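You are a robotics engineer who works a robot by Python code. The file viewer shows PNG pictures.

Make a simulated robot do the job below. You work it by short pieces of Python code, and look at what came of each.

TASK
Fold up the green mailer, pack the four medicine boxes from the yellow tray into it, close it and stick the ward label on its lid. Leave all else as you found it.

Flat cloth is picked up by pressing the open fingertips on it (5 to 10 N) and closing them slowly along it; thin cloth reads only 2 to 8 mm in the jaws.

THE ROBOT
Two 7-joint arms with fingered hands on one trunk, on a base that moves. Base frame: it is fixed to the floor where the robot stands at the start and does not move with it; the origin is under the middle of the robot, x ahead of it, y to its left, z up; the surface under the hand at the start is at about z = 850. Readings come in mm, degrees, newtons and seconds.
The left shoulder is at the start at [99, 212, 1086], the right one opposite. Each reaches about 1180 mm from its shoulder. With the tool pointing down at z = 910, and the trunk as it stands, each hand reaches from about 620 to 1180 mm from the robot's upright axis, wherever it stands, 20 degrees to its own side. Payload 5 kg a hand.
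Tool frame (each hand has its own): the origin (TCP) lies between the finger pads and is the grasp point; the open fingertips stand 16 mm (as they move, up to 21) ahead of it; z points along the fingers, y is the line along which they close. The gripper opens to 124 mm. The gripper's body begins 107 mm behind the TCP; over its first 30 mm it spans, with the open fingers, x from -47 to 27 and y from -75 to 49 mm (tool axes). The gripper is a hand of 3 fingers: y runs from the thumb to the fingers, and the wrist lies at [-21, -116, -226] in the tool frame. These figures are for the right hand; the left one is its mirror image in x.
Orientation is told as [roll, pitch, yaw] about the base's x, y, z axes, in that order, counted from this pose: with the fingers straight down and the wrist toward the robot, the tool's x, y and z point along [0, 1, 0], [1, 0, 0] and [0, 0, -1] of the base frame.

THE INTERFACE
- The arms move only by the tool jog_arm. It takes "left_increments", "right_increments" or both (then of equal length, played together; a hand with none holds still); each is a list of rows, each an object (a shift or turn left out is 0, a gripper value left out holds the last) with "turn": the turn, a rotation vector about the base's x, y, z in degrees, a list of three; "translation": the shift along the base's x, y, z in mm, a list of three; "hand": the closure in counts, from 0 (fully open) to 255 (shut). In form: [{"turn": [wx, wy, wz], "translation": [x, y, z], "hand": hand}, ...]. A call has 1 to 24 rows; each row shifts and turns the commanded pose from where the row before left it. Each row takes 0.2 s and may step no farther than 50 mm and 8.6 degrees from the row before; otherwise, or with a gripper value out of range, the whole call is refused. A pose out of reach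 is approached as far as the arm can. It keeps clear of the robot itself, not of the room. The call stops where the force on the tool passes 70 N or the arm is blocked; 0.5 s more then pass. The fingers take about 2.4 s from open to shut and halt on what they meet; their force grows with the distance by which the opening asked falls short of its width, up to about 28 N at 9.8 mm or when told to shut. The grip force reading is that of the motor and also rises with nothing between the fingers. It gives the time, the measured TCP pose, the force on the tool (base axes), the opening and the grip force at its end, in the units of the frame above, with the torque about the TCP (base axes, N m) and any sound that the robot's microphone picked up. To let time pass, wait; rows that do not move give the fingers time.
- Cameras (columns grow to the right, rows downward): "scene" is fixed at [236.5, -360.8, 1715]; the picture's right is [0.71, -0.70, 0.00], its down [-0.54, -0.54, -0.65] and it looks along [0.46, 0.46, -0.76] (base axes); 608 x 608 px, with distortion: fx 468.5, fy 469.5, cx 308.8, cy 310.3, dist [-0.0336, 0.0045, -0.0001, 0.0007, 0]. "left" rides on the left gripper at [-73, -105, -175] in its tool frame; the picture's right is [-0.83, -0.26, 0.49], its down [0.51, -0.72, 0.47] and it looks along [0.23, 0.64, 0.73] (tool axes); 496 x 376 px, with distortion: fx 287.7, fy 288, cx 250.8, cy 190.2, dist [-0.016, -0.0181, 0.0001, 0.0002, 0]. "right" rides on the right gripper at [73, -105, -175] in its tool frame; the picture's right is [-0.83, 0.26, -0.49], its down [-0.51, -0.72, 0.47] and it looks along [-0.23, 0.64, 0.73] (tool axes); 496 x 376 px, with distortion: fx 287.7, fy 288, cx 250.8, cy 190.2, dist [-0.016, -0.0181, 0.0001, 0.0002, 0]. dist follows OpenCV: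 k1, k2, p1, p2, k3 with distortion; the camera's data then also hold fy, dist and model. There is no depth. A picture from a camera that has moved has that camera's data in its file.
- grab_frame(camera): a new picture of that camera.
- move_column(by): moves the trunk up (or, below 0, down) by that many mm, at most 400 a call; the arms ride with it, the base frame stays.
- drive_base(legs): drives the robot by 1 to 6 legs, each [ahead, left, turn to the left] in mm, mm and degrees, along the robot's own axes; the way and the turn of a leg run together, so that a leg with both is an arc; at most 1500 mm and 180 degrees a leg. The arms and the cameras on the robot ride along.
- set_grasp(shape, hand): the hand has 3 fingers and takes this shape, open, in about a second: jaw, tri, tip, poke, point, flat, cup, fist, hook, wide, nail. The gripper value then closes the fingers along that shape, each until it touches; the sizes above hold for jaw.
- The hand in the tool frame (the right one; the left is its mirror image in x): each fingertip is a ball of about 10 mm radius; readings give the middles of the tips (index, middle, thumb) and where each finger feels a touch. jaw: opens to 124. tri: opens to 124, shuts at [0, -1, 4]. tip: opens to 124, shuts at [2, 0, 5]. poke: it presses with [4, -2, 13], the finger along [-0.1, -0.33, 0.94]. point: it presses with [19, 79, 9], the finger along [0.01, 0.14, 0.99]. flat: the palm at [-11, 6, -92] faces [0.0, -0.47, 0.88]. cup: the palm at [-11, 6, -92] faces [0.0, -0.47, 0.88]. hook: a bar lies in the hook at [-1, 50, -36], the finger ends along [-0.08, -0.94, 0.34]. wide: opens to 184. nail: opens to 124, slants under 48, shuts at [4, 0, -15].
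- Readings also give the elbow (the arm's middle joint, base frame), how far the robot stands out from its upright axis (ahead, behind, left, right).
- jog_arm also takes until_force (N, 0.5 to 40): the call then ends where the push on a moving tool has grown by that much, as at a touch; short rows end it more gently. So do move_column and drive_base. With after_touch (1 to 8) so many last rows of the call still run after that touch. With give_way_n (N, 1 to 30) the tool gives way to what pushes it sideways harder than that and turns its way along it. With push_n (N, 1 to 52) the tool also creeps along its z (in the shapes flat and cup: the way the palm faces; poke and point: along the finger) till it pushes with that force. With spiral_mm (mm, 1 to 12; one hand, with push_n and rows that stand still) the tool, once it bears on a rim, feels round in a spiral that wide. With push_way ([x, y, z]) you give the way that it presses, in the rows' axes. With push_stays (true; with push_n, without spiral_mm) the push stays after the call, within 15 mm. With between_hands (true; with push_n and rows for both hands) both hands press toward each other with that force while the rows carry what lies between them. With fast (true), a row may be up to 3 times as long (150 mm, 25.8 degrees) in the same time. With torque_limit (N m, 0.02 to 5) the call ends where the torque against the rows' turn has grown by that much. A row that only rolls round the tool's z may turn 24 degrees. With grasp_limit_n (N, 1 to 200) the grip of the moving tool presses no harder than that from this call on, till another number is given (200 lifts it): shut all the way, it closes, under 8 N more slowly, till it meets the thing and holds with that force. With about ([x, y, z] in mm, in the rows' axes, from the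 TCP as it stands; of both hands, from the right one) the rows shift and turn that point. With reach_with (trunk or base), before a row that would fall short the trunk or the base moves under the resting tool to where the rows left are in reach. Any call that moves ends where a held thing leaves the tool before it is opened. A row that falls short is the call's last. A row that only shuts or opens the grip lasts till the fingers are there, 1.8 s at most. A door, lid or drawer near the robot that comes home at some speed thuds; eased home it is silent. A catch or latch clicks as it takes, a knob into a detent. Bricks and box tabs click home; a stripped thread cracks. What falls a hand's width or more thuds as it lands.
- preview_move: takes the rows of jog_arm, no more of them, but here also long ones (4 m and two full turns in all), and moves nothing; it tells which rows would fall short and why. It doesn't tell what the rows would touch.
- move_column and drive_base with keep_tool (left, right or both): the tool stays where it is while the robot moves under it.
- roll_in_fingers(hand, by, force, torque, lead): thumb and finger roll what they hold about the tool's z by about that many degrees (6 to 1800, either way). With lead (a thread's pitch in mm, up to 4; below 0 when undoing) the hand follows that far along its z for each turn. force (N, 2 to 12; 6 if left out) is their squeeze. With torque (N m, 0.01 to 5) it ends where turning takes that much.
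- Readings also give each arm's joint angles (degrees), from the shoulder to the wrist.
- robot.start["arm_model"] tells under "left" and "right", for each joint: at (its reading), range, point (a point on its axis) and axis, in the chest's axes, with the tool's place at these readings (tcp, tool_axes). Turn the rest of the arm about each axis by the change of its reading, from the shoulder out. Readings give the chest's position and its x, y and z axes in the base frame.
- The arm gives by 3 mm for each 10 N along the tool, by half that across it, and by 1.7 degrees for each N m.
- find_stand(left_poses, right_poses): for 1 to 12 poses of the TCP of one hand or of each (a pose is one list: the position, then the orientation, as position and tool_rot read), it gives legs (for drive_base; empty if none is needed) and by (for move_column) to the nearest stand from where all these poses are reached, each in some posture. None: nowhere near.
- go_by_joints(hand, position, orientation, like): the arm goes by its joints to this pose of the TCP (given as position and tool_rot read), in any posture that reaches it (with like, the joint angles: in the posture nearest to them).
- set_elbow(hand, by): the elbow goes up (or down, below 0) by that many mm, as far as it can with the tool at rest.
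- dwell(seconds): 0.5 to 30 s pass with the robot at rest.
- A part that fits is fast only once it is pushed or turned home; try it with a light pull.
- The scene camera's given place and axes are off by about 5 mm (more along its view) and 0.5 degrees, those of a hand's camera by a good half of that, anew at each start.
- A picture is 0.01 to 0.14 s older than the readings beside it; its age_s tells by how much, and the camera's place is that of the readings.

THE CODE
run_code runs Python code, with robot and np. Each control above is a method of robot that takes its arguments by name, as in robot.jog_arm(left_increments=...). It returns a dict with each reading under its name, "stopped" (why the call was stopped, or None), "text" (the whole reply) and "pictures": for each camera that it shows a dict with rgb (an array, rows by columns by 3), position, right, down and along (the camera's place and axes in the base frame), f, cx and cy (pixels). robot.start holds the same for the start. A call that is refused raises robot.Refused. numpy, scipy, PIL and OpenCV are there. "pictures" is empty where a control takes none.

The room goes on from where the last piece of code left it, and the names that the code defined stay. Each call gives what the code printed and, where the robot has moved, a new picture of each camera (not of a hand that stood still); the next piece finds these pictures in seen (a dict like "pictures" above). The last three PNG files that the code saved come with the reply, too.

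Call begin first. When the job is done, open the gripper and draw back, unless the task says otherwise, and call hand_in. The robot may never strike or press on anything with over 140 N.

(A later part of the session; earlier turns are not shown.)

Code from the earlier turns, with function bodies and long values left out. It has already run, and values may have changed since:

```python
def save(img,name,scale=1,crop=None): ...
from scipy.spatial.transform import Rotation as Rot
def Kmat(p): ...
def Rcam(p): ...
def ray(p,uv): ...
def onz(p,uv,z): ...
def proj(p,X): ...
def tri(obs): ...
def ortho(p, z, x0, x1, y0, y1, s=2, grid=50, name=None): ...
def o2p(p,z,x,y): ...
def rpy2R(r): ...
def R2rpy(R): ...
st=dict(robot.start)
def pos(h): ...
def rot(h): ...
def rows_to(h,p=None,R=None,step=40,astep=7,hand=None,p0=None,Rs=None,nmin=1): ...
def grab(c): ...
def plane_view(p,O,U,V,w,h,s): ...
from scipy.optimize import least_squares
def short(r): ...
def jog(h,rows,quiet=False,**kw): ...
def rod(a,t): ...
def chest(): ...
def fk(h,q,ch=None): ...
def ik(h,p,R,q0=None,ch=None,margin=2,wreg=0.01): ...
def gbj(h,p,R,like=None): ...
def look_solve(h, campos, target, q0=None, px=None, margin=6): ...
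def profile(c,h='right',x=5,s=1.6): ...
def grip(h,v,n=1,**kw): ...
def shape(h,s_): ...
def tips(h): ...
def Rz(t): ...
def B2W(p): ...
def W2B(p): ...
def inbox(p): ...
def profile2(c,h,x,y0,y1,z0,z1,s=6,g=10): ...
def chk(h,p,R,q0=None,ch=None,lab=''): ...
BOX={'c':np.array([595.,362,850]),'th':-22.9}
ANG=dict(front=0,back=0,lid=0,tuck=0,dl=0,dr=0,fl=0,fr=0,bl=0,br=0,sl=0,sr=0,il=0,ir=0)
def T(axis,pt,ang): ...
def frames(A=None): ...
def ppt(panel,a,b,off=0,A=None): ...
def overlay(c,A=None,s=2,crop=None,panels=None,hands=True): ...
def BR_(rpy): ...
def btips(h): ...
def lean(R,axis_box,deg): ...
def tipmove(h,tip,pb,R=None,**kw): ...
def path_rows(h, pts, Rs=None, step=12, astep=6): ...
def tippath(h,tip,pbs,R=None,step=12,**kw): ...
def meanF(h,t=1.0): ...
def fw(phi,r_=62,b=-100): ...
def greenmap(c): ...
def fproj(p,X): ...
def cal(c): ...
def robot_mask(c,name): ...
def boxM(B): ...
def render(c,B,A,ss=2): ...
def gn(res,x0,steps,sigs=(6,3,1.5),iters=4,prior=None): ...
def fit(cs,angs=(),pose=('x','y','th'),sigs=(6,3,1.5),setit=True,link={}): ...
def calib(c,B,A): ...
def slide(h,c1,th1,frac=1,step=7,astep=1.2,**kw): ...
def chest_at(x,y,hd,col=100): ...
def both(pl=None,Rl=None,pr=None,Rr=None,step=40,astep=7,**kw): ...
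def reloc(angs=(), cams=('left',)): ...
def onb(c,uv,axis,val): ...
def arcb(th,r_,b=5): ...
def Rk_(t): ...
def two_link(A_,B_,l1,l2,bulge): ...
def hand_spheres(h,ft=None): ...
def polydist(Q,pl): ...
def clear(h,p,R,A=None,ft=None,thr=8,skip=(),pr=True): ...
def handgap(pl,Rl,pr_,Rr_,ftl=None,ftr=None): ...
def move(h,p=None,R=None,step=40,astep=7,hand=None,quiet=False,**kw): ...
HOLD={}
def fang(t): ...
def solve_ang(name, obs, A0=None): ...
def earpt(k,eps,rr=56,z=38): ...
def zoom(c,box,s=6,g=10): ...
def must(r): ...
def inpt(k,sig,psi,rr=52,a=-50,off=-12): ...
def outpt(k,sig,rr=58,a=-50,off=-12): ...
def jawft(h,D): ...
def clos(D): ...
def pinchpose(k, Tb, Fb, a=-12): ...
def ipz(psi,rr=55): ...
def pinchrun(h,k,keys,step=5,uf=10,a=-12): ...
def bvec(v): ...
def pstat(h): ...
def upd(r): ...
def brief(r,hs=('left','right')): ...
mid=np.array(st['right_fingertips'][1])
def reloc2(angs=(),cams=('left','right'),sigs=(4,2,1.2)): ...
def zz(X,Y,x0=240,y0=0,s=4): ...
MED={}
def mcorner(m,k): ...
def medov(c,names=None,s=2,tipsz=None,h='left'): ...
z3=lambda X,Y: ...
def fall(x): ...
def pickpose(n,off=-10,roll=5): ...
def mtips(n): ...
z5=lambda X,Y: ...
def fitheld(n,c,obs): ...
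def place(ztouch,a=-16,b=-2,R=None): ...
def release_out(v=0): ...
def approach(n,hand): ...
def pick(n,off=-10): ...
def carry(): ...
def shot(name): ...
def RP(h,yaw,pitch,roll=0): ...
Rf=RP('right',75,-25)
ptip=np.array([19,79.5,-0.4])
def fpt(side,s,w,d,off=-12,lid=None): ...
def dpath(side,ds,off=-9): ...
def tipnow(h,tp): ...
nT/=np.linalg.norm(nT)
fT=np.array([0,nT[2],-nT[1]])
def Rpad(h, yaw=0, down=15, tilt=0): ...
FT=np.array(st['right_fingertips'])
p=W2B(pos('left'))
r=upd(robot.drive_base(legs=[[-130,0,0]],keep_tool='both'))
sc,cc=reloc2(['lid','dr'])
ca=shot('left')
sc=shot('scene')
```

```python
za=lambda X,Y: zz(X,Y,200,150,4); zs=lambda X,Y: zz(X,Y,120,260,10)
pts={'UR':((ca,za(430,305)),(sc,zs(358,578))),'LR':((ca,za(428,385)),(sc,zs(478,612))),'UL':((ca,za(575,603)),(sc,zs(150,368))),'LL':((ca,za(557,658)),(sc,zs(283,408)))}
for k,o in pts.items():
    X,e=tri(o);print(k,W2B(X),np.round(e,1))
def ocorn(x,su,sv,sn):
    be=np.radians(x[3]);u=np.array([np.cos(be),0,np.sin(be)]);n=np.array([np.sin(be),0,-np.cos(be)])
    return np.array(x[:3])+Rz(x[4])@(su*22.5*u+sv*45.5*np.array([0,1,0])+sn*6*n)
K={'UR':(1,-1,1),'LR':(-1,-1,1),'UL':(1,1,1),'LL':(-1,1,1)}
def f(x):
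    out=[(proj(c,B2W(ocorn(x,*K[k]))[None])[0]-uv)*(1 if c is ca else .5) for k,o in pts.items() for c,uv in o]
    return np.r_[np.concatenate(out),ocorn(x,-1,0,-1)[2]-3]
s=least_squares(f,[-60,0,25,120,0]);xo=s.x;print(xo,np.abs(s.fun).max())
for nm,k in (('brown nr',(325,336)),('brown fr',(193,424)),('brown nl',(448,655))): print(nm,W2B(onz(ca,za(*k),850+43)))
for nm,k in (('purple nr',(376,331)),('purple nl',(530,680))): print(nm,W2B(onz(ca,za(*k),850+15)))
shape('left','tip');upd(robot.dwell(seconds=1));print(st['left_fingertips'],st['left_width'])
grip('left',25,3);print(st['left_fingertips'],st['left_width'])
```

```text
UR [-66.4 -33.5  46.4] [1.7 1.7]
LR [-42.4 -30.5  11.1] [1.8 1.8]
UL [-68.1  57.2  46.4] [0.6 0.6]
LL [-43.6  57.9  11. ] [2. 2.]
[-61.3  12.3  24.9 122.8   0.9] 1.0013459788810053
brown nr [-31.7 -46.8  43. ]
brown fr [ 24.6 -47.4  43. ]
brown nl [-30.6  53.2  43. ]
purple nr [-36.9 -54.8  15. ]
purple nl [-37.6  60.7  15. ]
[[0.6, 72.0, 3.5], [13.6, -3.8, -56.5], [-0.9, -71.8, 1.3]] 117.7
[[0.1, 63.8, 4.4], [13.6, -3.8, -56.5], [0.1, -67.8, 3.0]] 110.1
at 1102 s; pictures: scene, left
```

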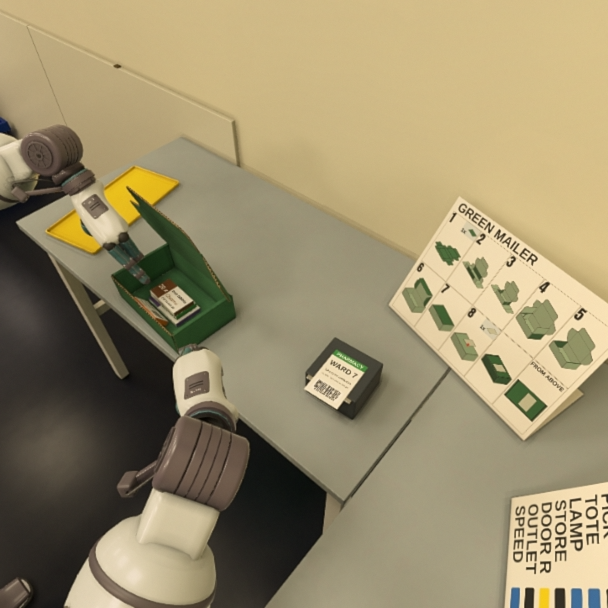

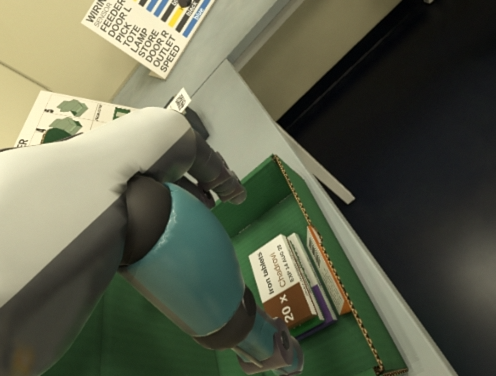

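```python
ANG['front']=86.5
Ro=RP('left',90,0,-6)
tipc=np.array([0,-2,3.7])
for z in (130,90,60,26): clear('left',B2W([-60,12.3,z])-Ro@tipc,Ro,thr=12)
tipmove('left',tipc,[-85,12.3,150],RP('left',90,0,0),step=20,quiet=True)
tipmove('left',tipc,[-78,12.3,110],RP('left',90,0,0),step=20,quiet=True)
tipmove('left',tipc,[-62,12.3,92],RP('left',90,0,-1),step=10,quiet=True)
r=tipmove('left',tipc,[-59.5,12.3,55],RP('left',90,0,-3),step=6,until_force=1.5)
if not r['stopped']: r=tipmove('left',tipc,[-60.5,12.3,26],Ro,step=5,until_force=1.5)
pstat('left');print(st.get('left_touch'))
c=shot('left');save(zoom(c,(180,130,400,376),s=4,g=20),'z.png')
```

```text
left [-60.  10. 134.] {'tuck:root': -5}
left [-60.  10.  94.] {'tuck:wrist': -9, 'tuck:root': -8}
left [-60.  10.  64.] {'front:thumbT': 10, 'front:indexT': 11, 'tuck:wrist': -18, 'tuck:root': -3}
left [-60.  10.  30.] {'base:indexT': 12, 'front:thumbT': 8, 'front:indexT': 8, 'front:index': 10, 'front:thumb': 10, 'lid:wrist': 4, 'tuck:wrist': -12, 'tuck:root': 7, 'dl:wrist': 10}
L: p[466.  399.9 910.1] r[ -3.2   0.1 -90.1] F[-0.2 -0.2  0. ] w110.1 g0.1 | 
L: p[465.9 399.9 879.9] r[ -6.2   0.  -89.7] F[-0.9  0.6 -0.1] w110.1 g0.0 | 
   F [0.2 0.  0. ] tcp [-60.4  10.   30. ] tips [[-61.0, -54.0, 25.0], [-41.0, 14.0, 85.0], [-61.0, 78.0, 27.0]] g 0.0 w 110.1
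None
at 1109 s; pictures: scene, left, z.png
```

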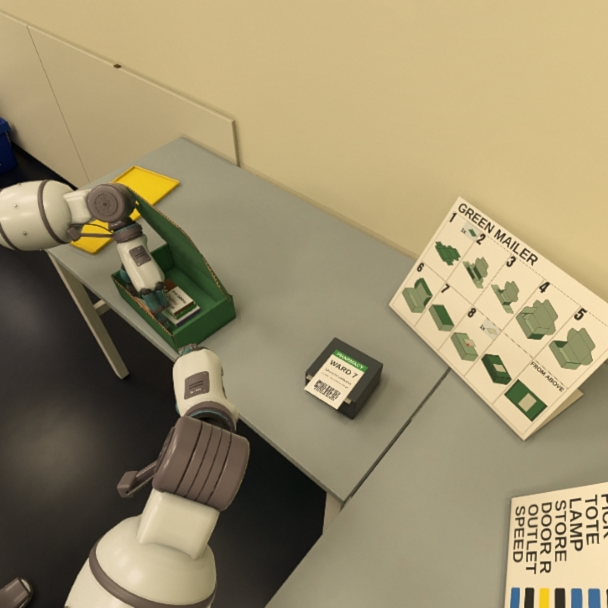

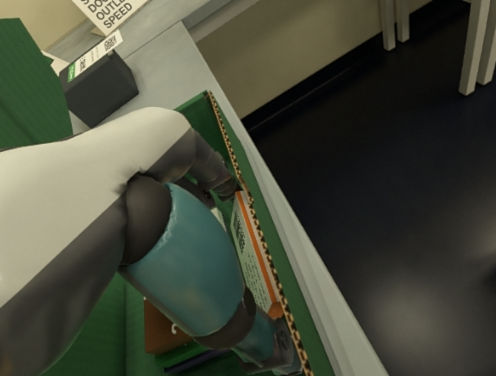

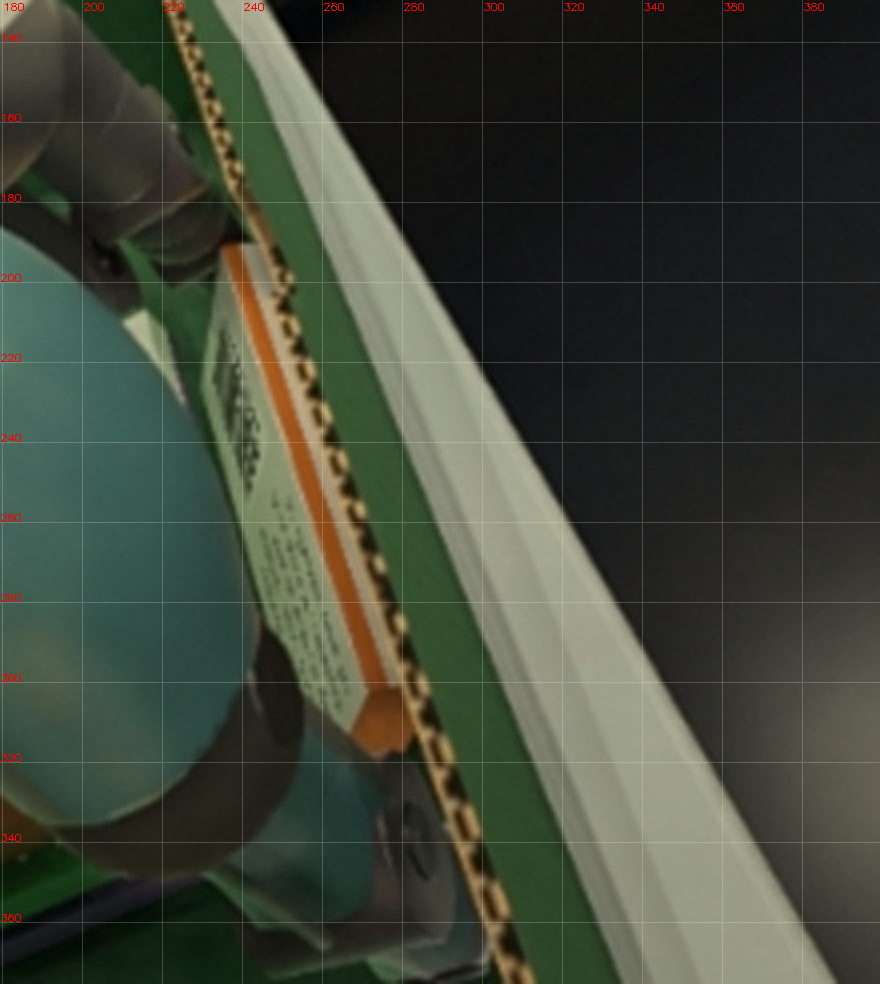

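```python
r=jog('left',[{'hand':255}]+[{}]*3,grasp_limit_n=6)
print(st.get('left_touch'),st['left_width'],st['left_grasp_force'],btips('left').round(1).tolist())
assert 80<st['left_width']<97
HOLD['left']=True
r=tipmove('left',tipc,[-58,12.3,40],RP('left',90,0,-3),step=4)
r=tipmove('left',tipc,[-54,12.3,75],RP('left',90,0,4),step=8)
r=tipmove('left',tipc,[-54,12.3,118],RP('left',90,0,8),step=12)
print(st.get('left_touch'),st['left_width'])
c=shot('left');save(zoom(c,(180,130,400,376),s=4,g=20),'z.png')
```

```text
L: p[465.8 400.2 880. ] r[ -6.2   0.1 -89.7] F[ 0.4  0.  -1. ] w84.7 g6.3 Tx-x | 
[[0.0, 45.0, 5.5], None, [0.0, -44.4, 3.2]] 84.7 6.3 [[-61.0, -42.9, 24.8], [-39.9, 13.6, 96.4], [-60.8, 63.0, 27.0]]
L: p[468.5 400.9 893.7] r[ -2.8  -0.1 -90. ] F[ 0.5 -0.1 -0.1] w84.7 g6.3 Tx-x | 
L: p[472.8 401.8 928.7] r[  3.8   0.  -89.7] F[0.5 0.4 0.8] w84.8 g6.4 Tx-x | 
L: p[471.8 398.8 969.7] r[  8.3   0.  -89.6] F[ 0.1  0.5 -0.5] w84.7 g6.2 Tx-x | 
[[0.3, 45.0, 4.2], None, [1.0, -43.4, 3.2]] 84.7
at 1116 s; pictures: scene, left, z.png
```

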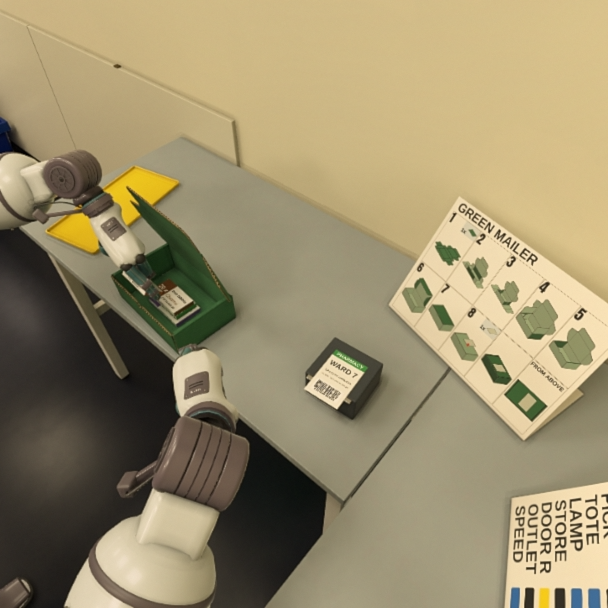

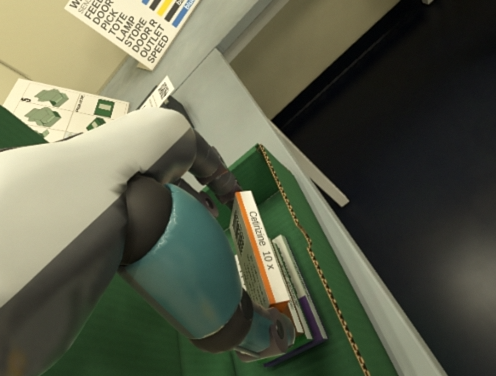

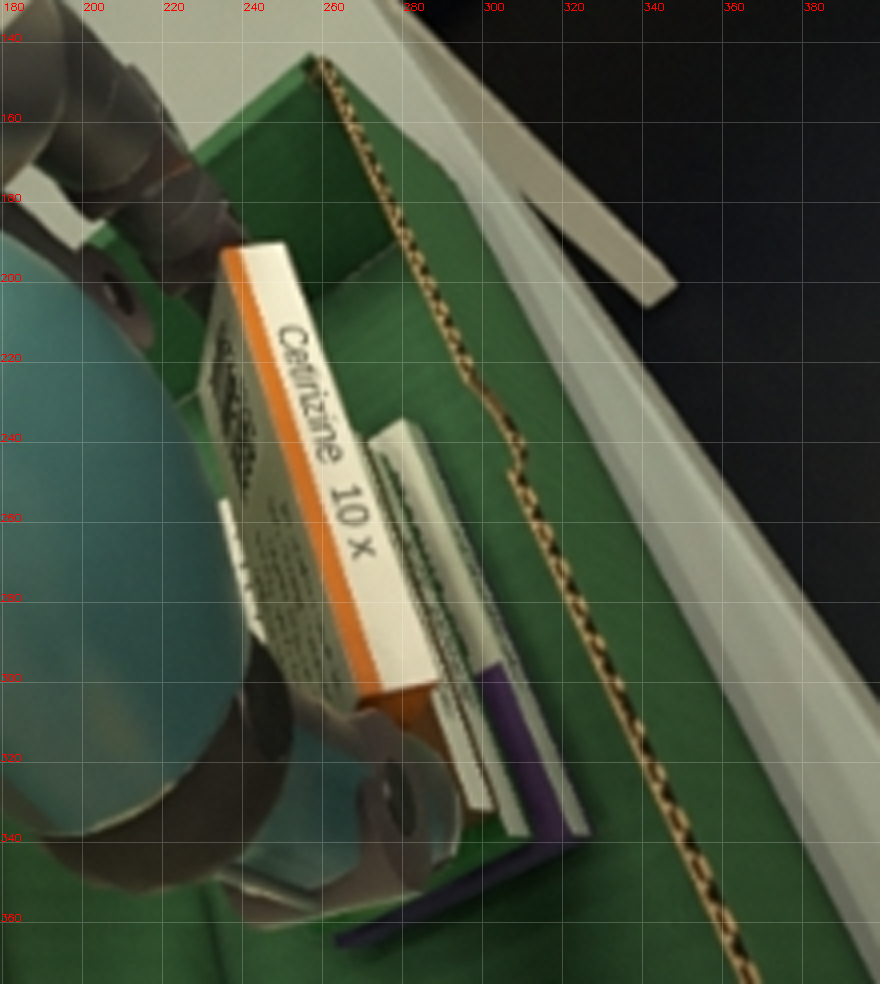

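```python
Pt=np.array([560,615,850.])
q=st['left_joint angles']
for yaw,roll,z in ((90,8,125),(60,-15,110),(30,-40,90),(15,-62,60),(15,-62,23)):
    R=RP('left',yaw,0,roll);q=chk('left',Pt+[0,0,z]-R@tipc,R,q0=q);clear('left',Pt+[0,0,z]-R@tipc,R,thr=25)
r=tipmove('left',tipc,[-70,225,125],RP('left',90,0,8),step=25)
Rt=RP('left',15,0,-62)
rows=rows_to('left',Pt+[-40,10,110]-Rt@tipc,Rt,25,7)
print(robot.preview_move(left_increments=rows)['text'])
```

```text
left [559.5 613.  978.7] [  8.    0.  -89.8] q [ 94.  34. -54.  62.  96. -83. -74.] err 0.0 0.0 elb [ 124.  829. 1132.] wr [ 549.  729. 1205.]
left [ 34. 222. 129.] {'dl:middleT': 5, 'dl:indexT': 19, 'dl:index': 17, 'dl:middle': -2}
 left [561.8 613.8 963.6] [-15.    0.  -59.8] q [ 95.  32. -54.  53.  97. -82. -43.] err 0.0 0.0 elb [ 135.  812. 1132.] wr [ 572.  754. 1176.]
left [ 36. 223. 114.] {'dl:middleT': 6, 'dl:palm': 20, 'dl:indexT': -12, 'dl:index': -7, 'dl:middle': 4}
 left [562.9 616.1 942.8] [-40.    0.  -29.8] q [ 87.  35. -48.  54. 105. -72. -15.] err 0.0 0.0 elb [ 100.  837. 1089.] wr [ 543.  814. 1102.]
left [ 37. 225.  93.] {}
 left [562.8 617.6 911.7] [-62.    0.  -14.8] q [ 76.  35. -40.  53. 117. -64.  -7.] err 0.0 0.0 elb [  62.  840. 1028.] wr [504. 849. 999.]
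left [ 37. 227.  62.] {}
 left [562.8 617.6 874.7] [-62.    0.  -14.8] q [ 75.  33. -40.  49. 117. -64. -12.] err 0.0 0.0 elb [  65.  827. 1018.] wr [504. 849. 962.]
left [ 37. 227.  25.] {'table:thumbT': 12, 'table:indexT': 12}
L: p[454.2 613.6 979.6] r[  8.    0.2 -90.1] F[-0.1  0.2 -0.4] w86.8 g5.8 Tx-x | 
every row is in reach
left fingertips at the last pose, as now bent (base frame): [[573.0, 610.0, 960.0], [538.0, 694.0, 984.0], [471.0, 638.0, 961.0]]
at 1118 s; pictures: scene, left
```

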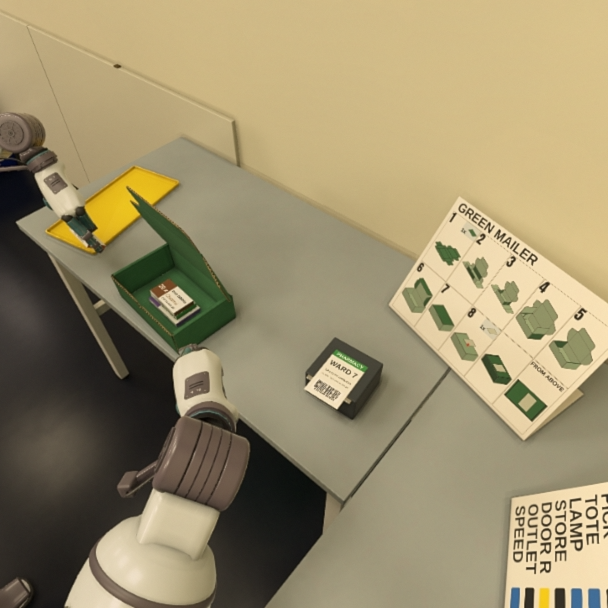

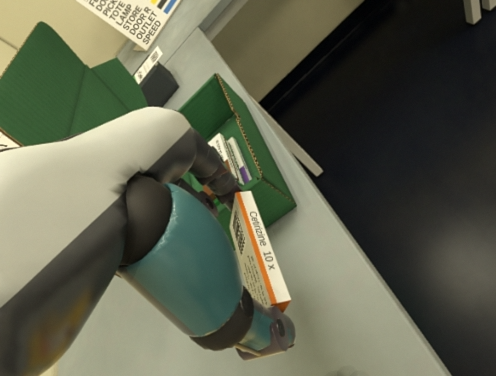

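```python
Pt=np.array([515,615,850.])
move('left',Pt+[-40,15,105]-Rt@tipc,Rt,step=25)
move('left',Pt+[0,0,45]-Rt@tipc,Rt,step=15)
r=move('left',Pt+[0,0,17]-Rt@tipc,Rt,step=2.5,until_force=1.2)
print(tips('left'),st.get('left_touch'),meanF('left'),st['left_elbow'])
c=shot('left');sc=shot('scene');save(c['rgb'],'l.png',2);save(zoom(sc,(50,200,150,300),s=8,g=20),'zs.png')
```

```text
L: p[479.  634.7 959.3] r[-61.9   0.2 -14.7] F[-1.1  0.3  0.3] w86.8 g5.9 Tx-x | 
L: p[519.2 617.8 896. ] r[-62.    0.  -14.8] F[-0.2 -0.4  0. ] w86.8 g5.6 Tx-x | 
L: p[516.  617.6 875.7] r[-61.8   0.  -14.8] F[ 0.2 -0.3  0.1] w86.8 g5.9 Tx-x |  STOP:stopped in row 10 (left hand): the force on the tool changed by as much as was asked; the 
[[566.  599.7 873.4]
 [530.3 684.3 897.6]
 [464.  628.  874. ]] [[-0.5, 45.3, 5.4], None, [-0.1, -44.2, 5.0]] [-0.3  0.2  0.8] [18.3, 877.4, 1016.1]
at 1127 s; pictures: scene, left, l.png, zs.png
```

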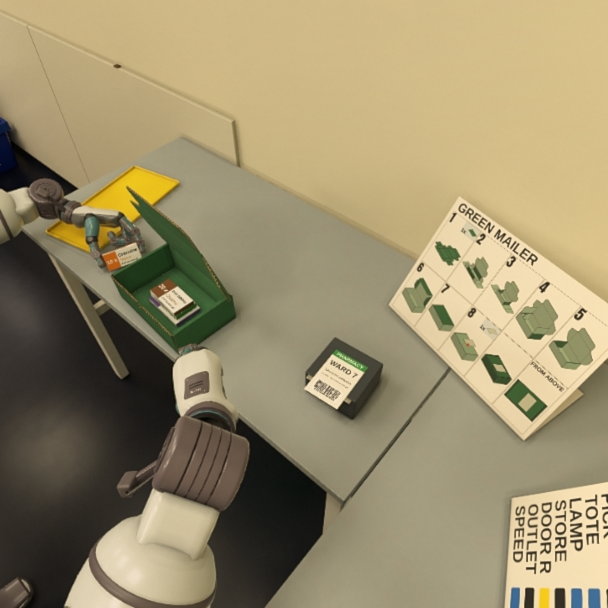

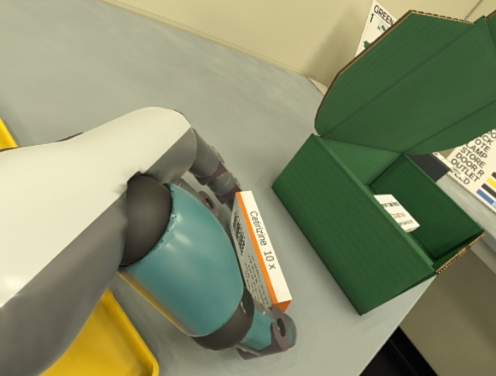

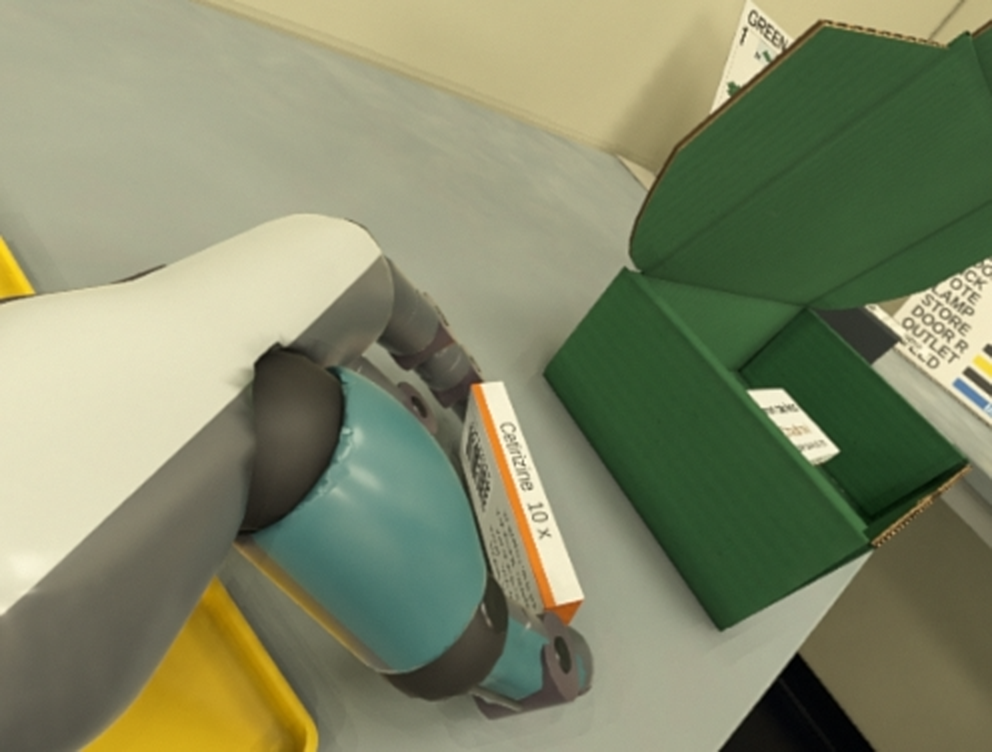

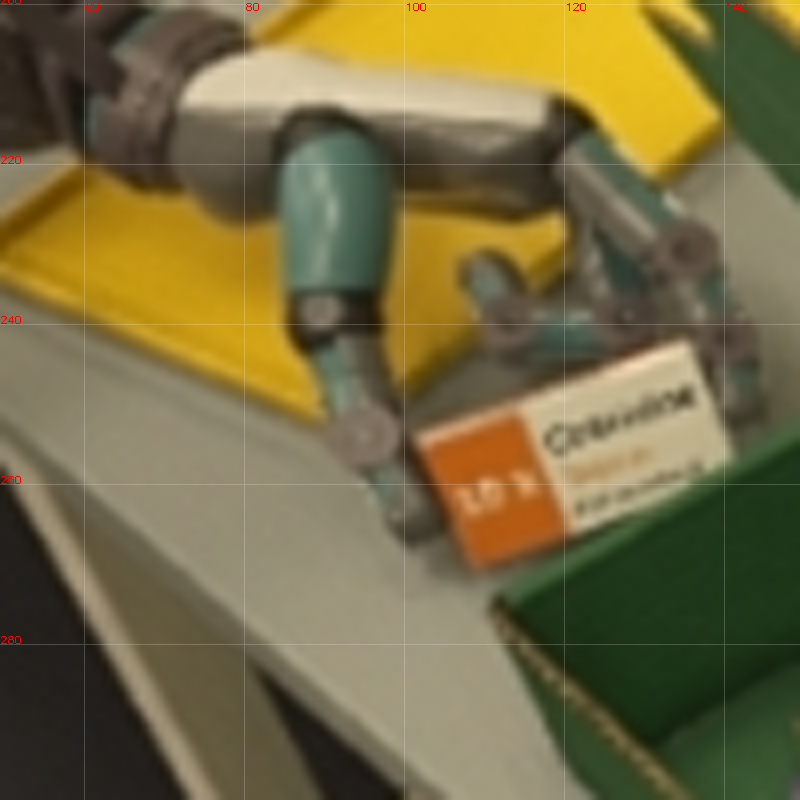

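```python
xl=np.array([np.sin(np.radians(14.8)),np.cos(np.radians(14.8)),0])
HOLD['left']=False
r=jog('left',[{'hand':255}],grasp_limit_n=2.5,quiet=True)
r=jog('left',[{'translation':list(xl*3+[0,0,-1.5])},{'translation':list(xl*3+[0,0,-2])},{'translation':list(xl*3+[0,0,-2.5])}],until_force=3)
print(tips('left'),st.get('left_touch'))
r=grip('left',15,3);print(r.get('heard'))
move('left',pos('left')+[0,10,60],Rt,step=12,quiet=True)
shape('left','jaw')
move('left',[505,640,965],rpy2R([5,0,-15]),step=25,hand=22)
c=shot('left');t5=c
ortho(c,862,430,590,560,720,s=5,grid=10,name='o.png');
```

```text
L: p[519.5 624.9 868.6] r[-62.    0.  -14.6] F[0.2 0.6 0. ] w86.1 g2.8 Tx-x | 
[[569.5 607.2 866.3]
 [531.5 686.7 887.5]
 [467.3 635.  866.2]] [[0.5, 45.3, 5.4], None, [0.7, -44.1, 4.4]]
None
L: p[505.6 638.9 963.6] r[  4.7   0.1 -15. ] F[ 0.6 -0.7  1. ] w113.3 g0.1 |
at 1135 s; pictures: scene, left, o.png
```

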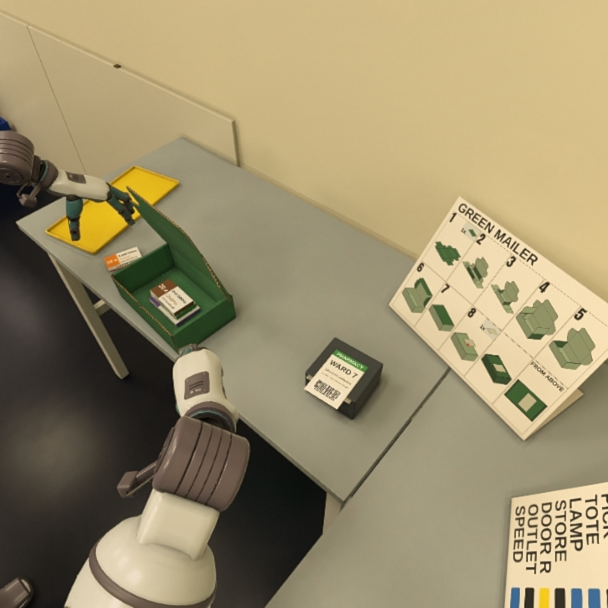

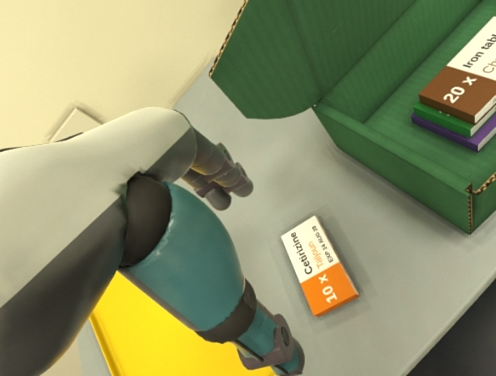

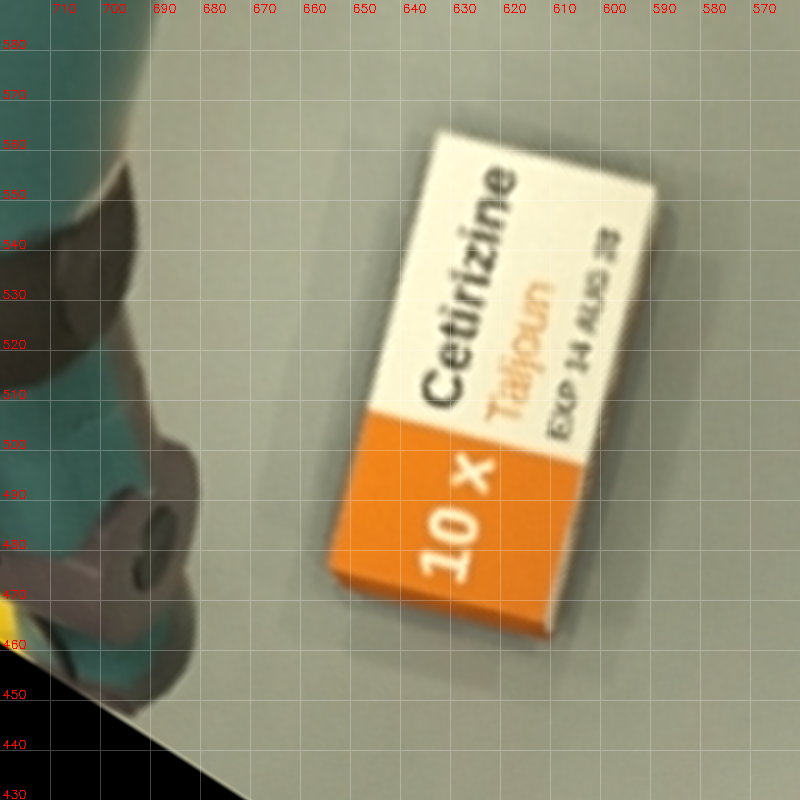

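```python
MED['orange']=np.array([515,621.7,75.7,45,91,12,850])
move('left',B2W([-90,230,140]),RP('left',90,0,8),step=30,quiet=True)
shape('left','tip');grip('left',140,3,grasp_limit_n=200);print(st['left_fingertips'])
ft=np.array(st['left_fingertips']);tipc=(ft[0]+ft[2])/2
tipmove('left',tipc,[-80,3,125],RP('left',90,0,5),step=30,quiet=True)
cl=shot('left');fit([cl],['lid'],sigs=(3,1.5));save(overlay(cl),'ol.png')
tipmove('left',tipc,[-58,3,95],RP('left',90,0,4),step=15,quiet=True)
r=tipmove('left',tipc,[-53,3,55],RP('left',90,0,1),step=8,until_force=1.5)
assert not r['stopped']
r=tipmove('left',tipc,[-54,3,17],RP('left',90,0,0),step=5,until_force=1.5)
pstat('left');print(st.get('left_touch'))
```

```text
[[-0.9, 37.5, 5.3], [13.5, -4.7, -57.2], [0.1, -39.1, 2.9]]
fit {'x': 524.9, 'y': 392.6, 'th': 0.7, 'lid': 21.5} 207.8
L: p[471.1 395.2 911. ] r[  0.9  -0.1 -88.8] F[-0.8 -0.1 -0.1] w56.2 g0.0 | 
L: p[471.4 393.3 871.4] r[  0.1  -0.1 -89.5] F[ 0.7 -1.1  0.5] w56.2 g0.1 | 
   F [ 0.2 -0.  -0.1] tcp [-53.4   1.3  21.3] tips [[-54.0, -36.0, 16.0], [-40.0, 6.0, 79.0], [-53.0, 40.0, 18.0]] g 0.0 w 56.2
None
at 1149 s; pictures: scene, left, ol.png
```

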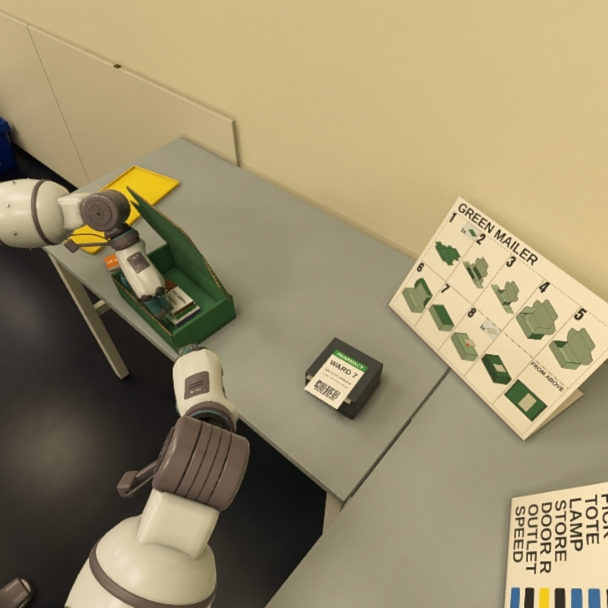

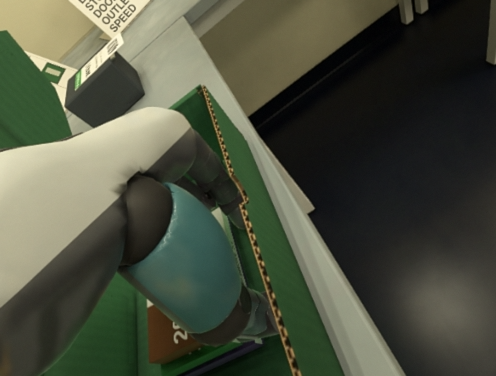

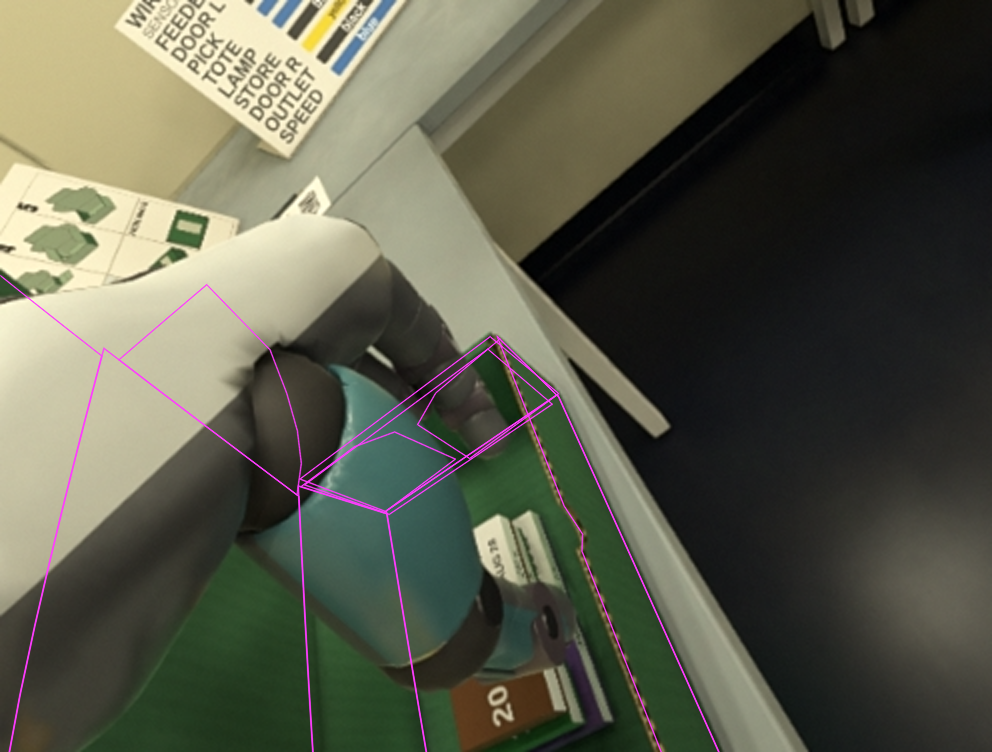

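```python
r=tippath('left',tipc,[[-48,3,15.5],[-36,3,15.5],[-22,3,15.5],[-9,3,15.5]],[RP('left',90,0,x) for x in (2,6,11,15)],step=4,until_force=2)
pstat('left');print(st.get('left_touch'))
tipmove('left',tipc,[-22,3,22],RP('left',90,0,12),step=8,quiet=True)
tipmove('left',tipc,[-35,3,70],RP('left',90,0,10),step=15,quiet=True)
tipmove('left',tipc,[-55,20,135],RP('left',90,0,10),step=20,quiet=True)
shape('left','jaw')
cl=shot('left');fit([cl],[],sigs=(3,1.5));save(overlay(cl),'ol.png')
```

```text
L: p[477.1 393.2 868.8] r[  1.5  -0.3 -89.6] F[ 0.4  0.3 -0.3] w56.4 g0.0 |  STOP:stopped in row 4 (left hand): the force on the tool changed by as much as was asked; the c
   F [0.2 0.  0.3] tcp [-47.8   1.2  18.8] tips [[-48.0, -36.0, 14.0], [-36.0, 6.0, 76.0], [-47.0, 40.0, 16.0]] g 0.0 w 56.4
None
fit {'x': 525.2, 'y': 390.3, 'th': 1.0} 958.5
at 1155 s; pictures: scene, left, ol.png
```

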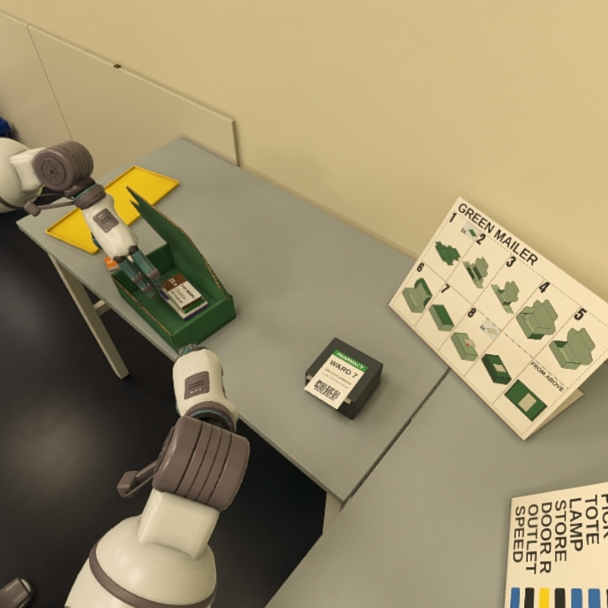

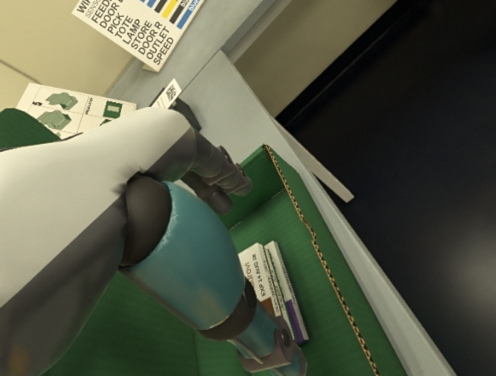

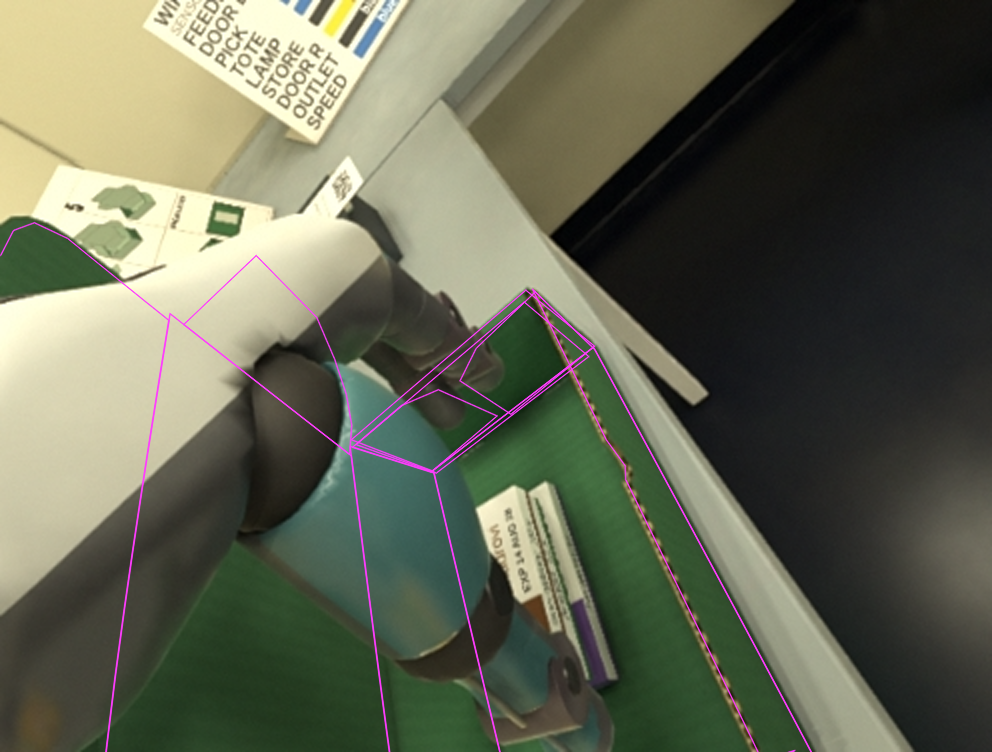

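```python
for nm,uv,z in (('purple nr',(548,483),15),('purple nl',(607,683),15),('brown nr',(516,486),43)): print(nm,W2B(onz(cl,(uv[0]/2-.25,uv[1]/2-.25),850+z)))
move('left',B2W([-80,240,140]),RP('left',80,0,8),step=30,quiet=True)
pp,Rp=pickpose('orange',off=-3)
move('left',pp+[-15,15,930],Rp,step=25,hand=35,quiet=True)
move('left',pp+[0,0,890],Rp,step=15)
c=shot('left');save(medov(c,['orange']),'m.png');print(mtips('orange'))
```

```text
purple nr [-16.6 -48.9  15. ]
purple nl [-7.4 65.5 15. ]
brown nr [-10.3 -42.2  43. ]
L: p[515.2 618.2 889.4] r[  5.5   0.  -14.6] F[ 0.3 -0.3  0.8] w108.0 g0.0 | 
[[-11.7, -63.4, 33.5], [12.2, -64.1, 35.8], [-2.8, 63.1, 35.7]]
at 1161 s; pictures: scene, left, m.png
```

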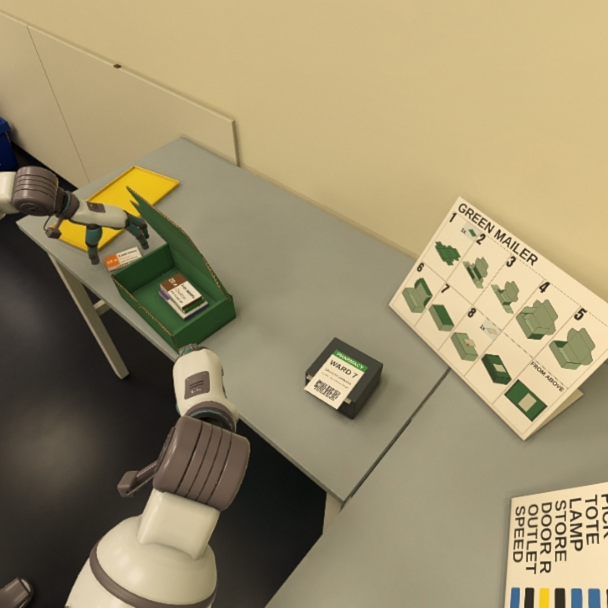

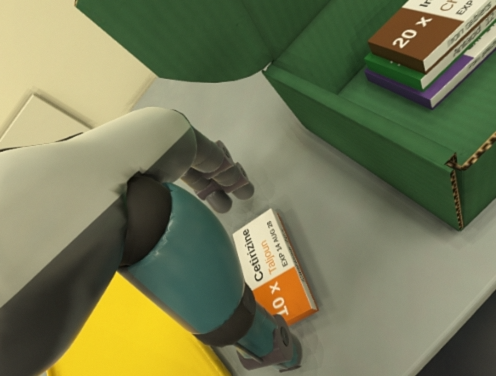

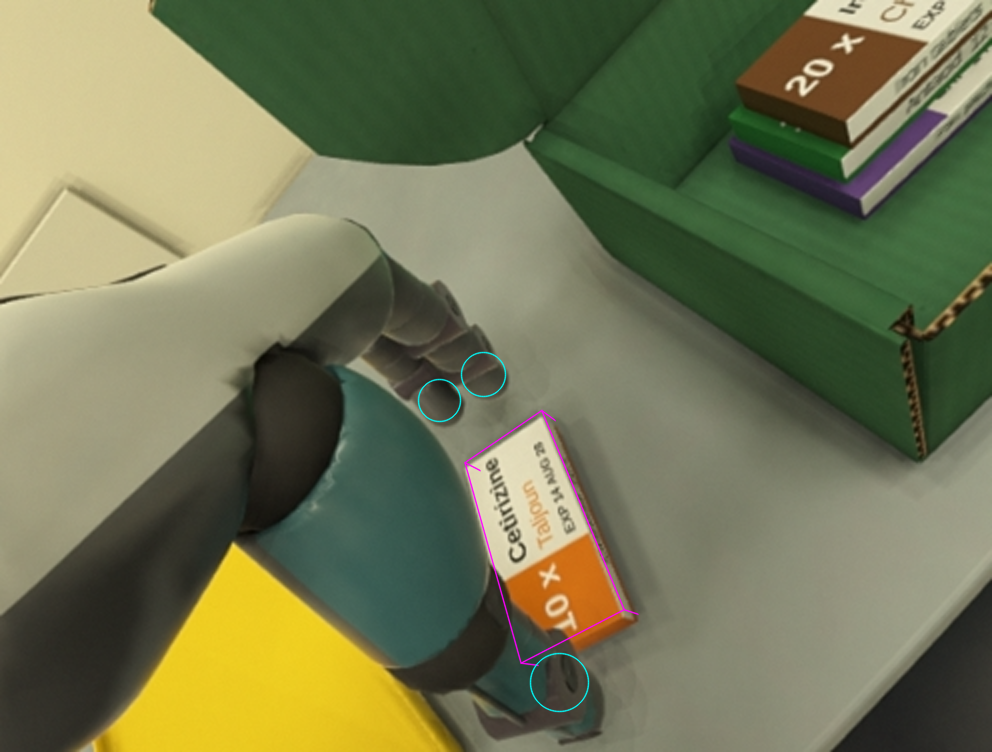

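```python
r=move('left',pp+[0,0,876],Rp,step=10,quiet=True)
r=move('left',pp+[0,0,859],Rp,step=3,until_force=2)
assert pos('left')[2]<870
r=jog('left',[{}]*3,push_n=3,push_way=[0,0,-1],quiet=True)
r=jog('left',[{'hand':255}]+[{}]*3,push_n=3,push_way=[0,0,-1],grasp_limit_n=8)
HOLD['left']=True
r=jog('left',[{'translation':[0,0,4]}]*3+[{'translation':[0,0,8]}]*2)
print(st.get('left_touch'));assert abs(st['left_width']-87)<7 and not r['stopped']
Rpl=RP('left',90,0,5)
move('left',pos('left')+[-40,15,70],Rp,step=20,quiet=True)
move('left',B2W([-75,230,125]),Rpl,step=20,quiet=True)
move('left',B2W([-60,5,122]),Rpl,step=25,quiet=True)
move('left',B2W([-47,5,92]),Rpl,step=12,quiet=True)
cl=shot('left');save(overlay(cl),'ol.png')
r=move('left',B2W([-46,5,30]),Rpl,step=6,until_force=2)
if not r['stopped']: r=move('left',B2W([-46,5,13]),Rpl,step=2.5,until_force=1.5)
pstat('left');print(st.get('left_touch'))
```

```text
L: p[516.2 619.6 865.2] r[  4.9  -0.2 -14.2] F[-0.3  0.3  0.5] w108.0 g0.1 T-x- |  STOP:stopped in row 6 (left hand): the force on the tool changed by as much as was asked; the c
L: p[516.7 618.5 866.8] r[  4.9  -0.6 -14.2] F[ 1.4 -0.6  4.4] w85.7 g6.3 Tx-x | 
L: p[515.9 620.9 893.1] r[  5.   -0.3 -14.2] F[ 0.7 -0.5 -0.3] w84.1 g8.3 Txxx | 
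[[-8.1, 43.1, 4.8], [15.6, 42.6, 5.4], [-0.2, -46.1, 4.8]]
L: p[479.4 395.1 879.4] r[  5.3  -0.3 -88.9] F[ 0.1  0.3 -1. ] w84.4 g8.0 Txxx | 
L: p[478.5 394.3 869.3] r[  5.2   0.  -88.9] F[-0.6  0.1  0.3] w82.5 g7.7 Txxx |  STOP:stopped in row 7 (left hand): the force on the tool changed by as much as was asked; the c
   F [ 0.2  0.1 -0.1] tcp [-46.6   4.7  19.3] tips [[-54.0, -45.0, 14.0], [-30.0, -46.0, 17.0], [-46.0, 60.0, 16.0]] g 8.1 w 82.5
[[-7.6, 43.0, 5.3], [16.0, 43.0, 5.1], [-0.6, -44.9, 3.9]]
at 1181 s; pictures: scene, left, ol.png
```

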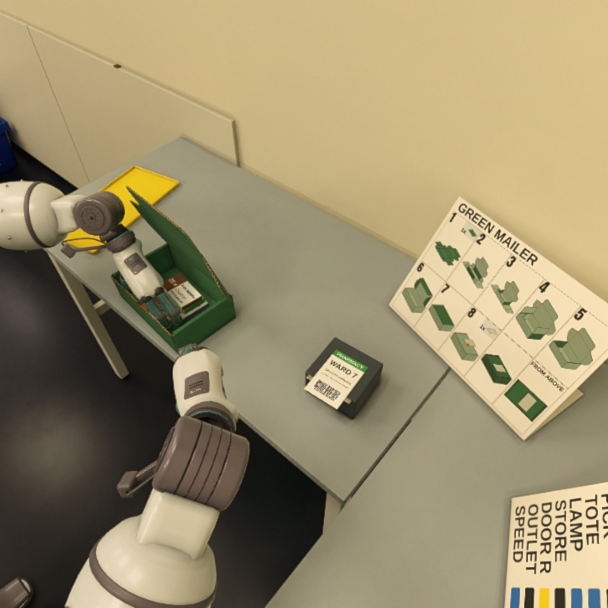

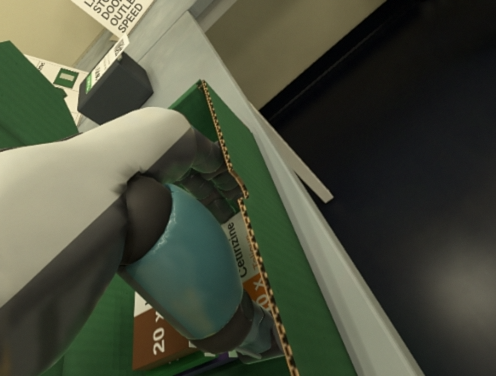

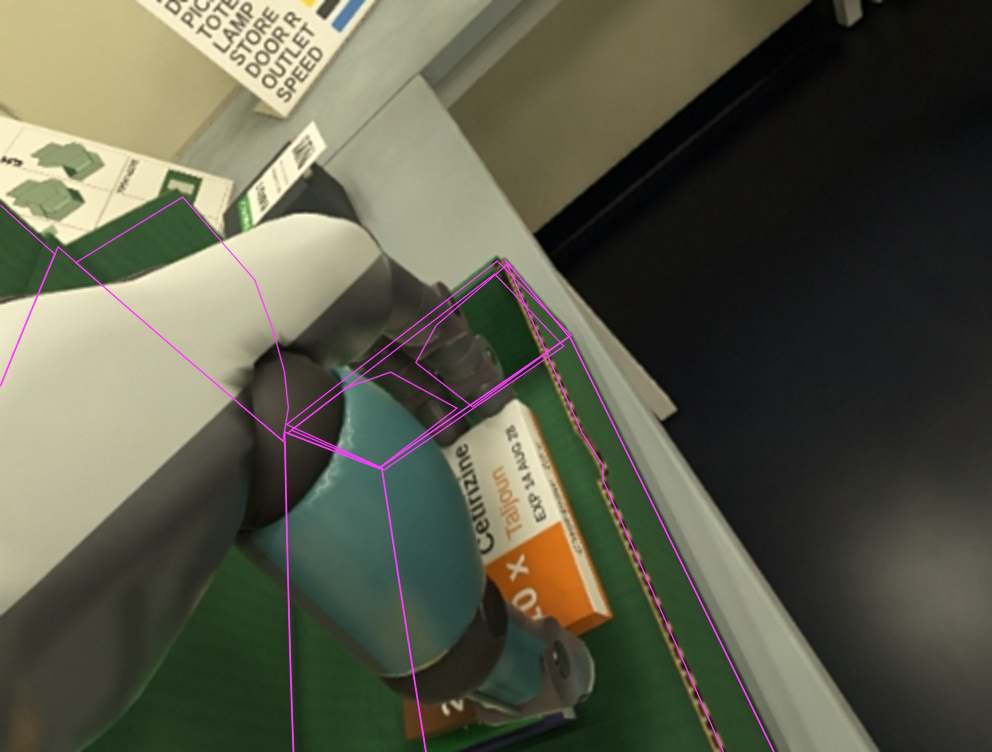

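```python
r=move('left',B2W([-26,4.7,20.3]),RP('left',90,0,6),step=3)
HOLD['left']=False
grip('left',40,3,grasp_limit_n=200)
move('left',B2W([-32,4.7,35]),RP('left',90,0,8),step=6,quiet=True)
move('left',B2W([-38,4.7,85]),RP('left',90,0,10),step=15,quiet=True)
move('left',B2W([-50,20,140]),RP('left',90,0,12),step=20,quiet=True)
cl=shot('left');sc=shot('scene');save(overlay(cl),'ol.png');save(zoom(sc,(110,250,230,355),s=8,g=20),'zs.png')
```

```text
L: p[499.7 394.4 870.1] r[  5.8   0.  -89.5] F[-0.8 -0.3 -1.2] w83.9 g7.9 Txxx |
at 1188 s; pictures: scene, left, ol.png, zs.png
```

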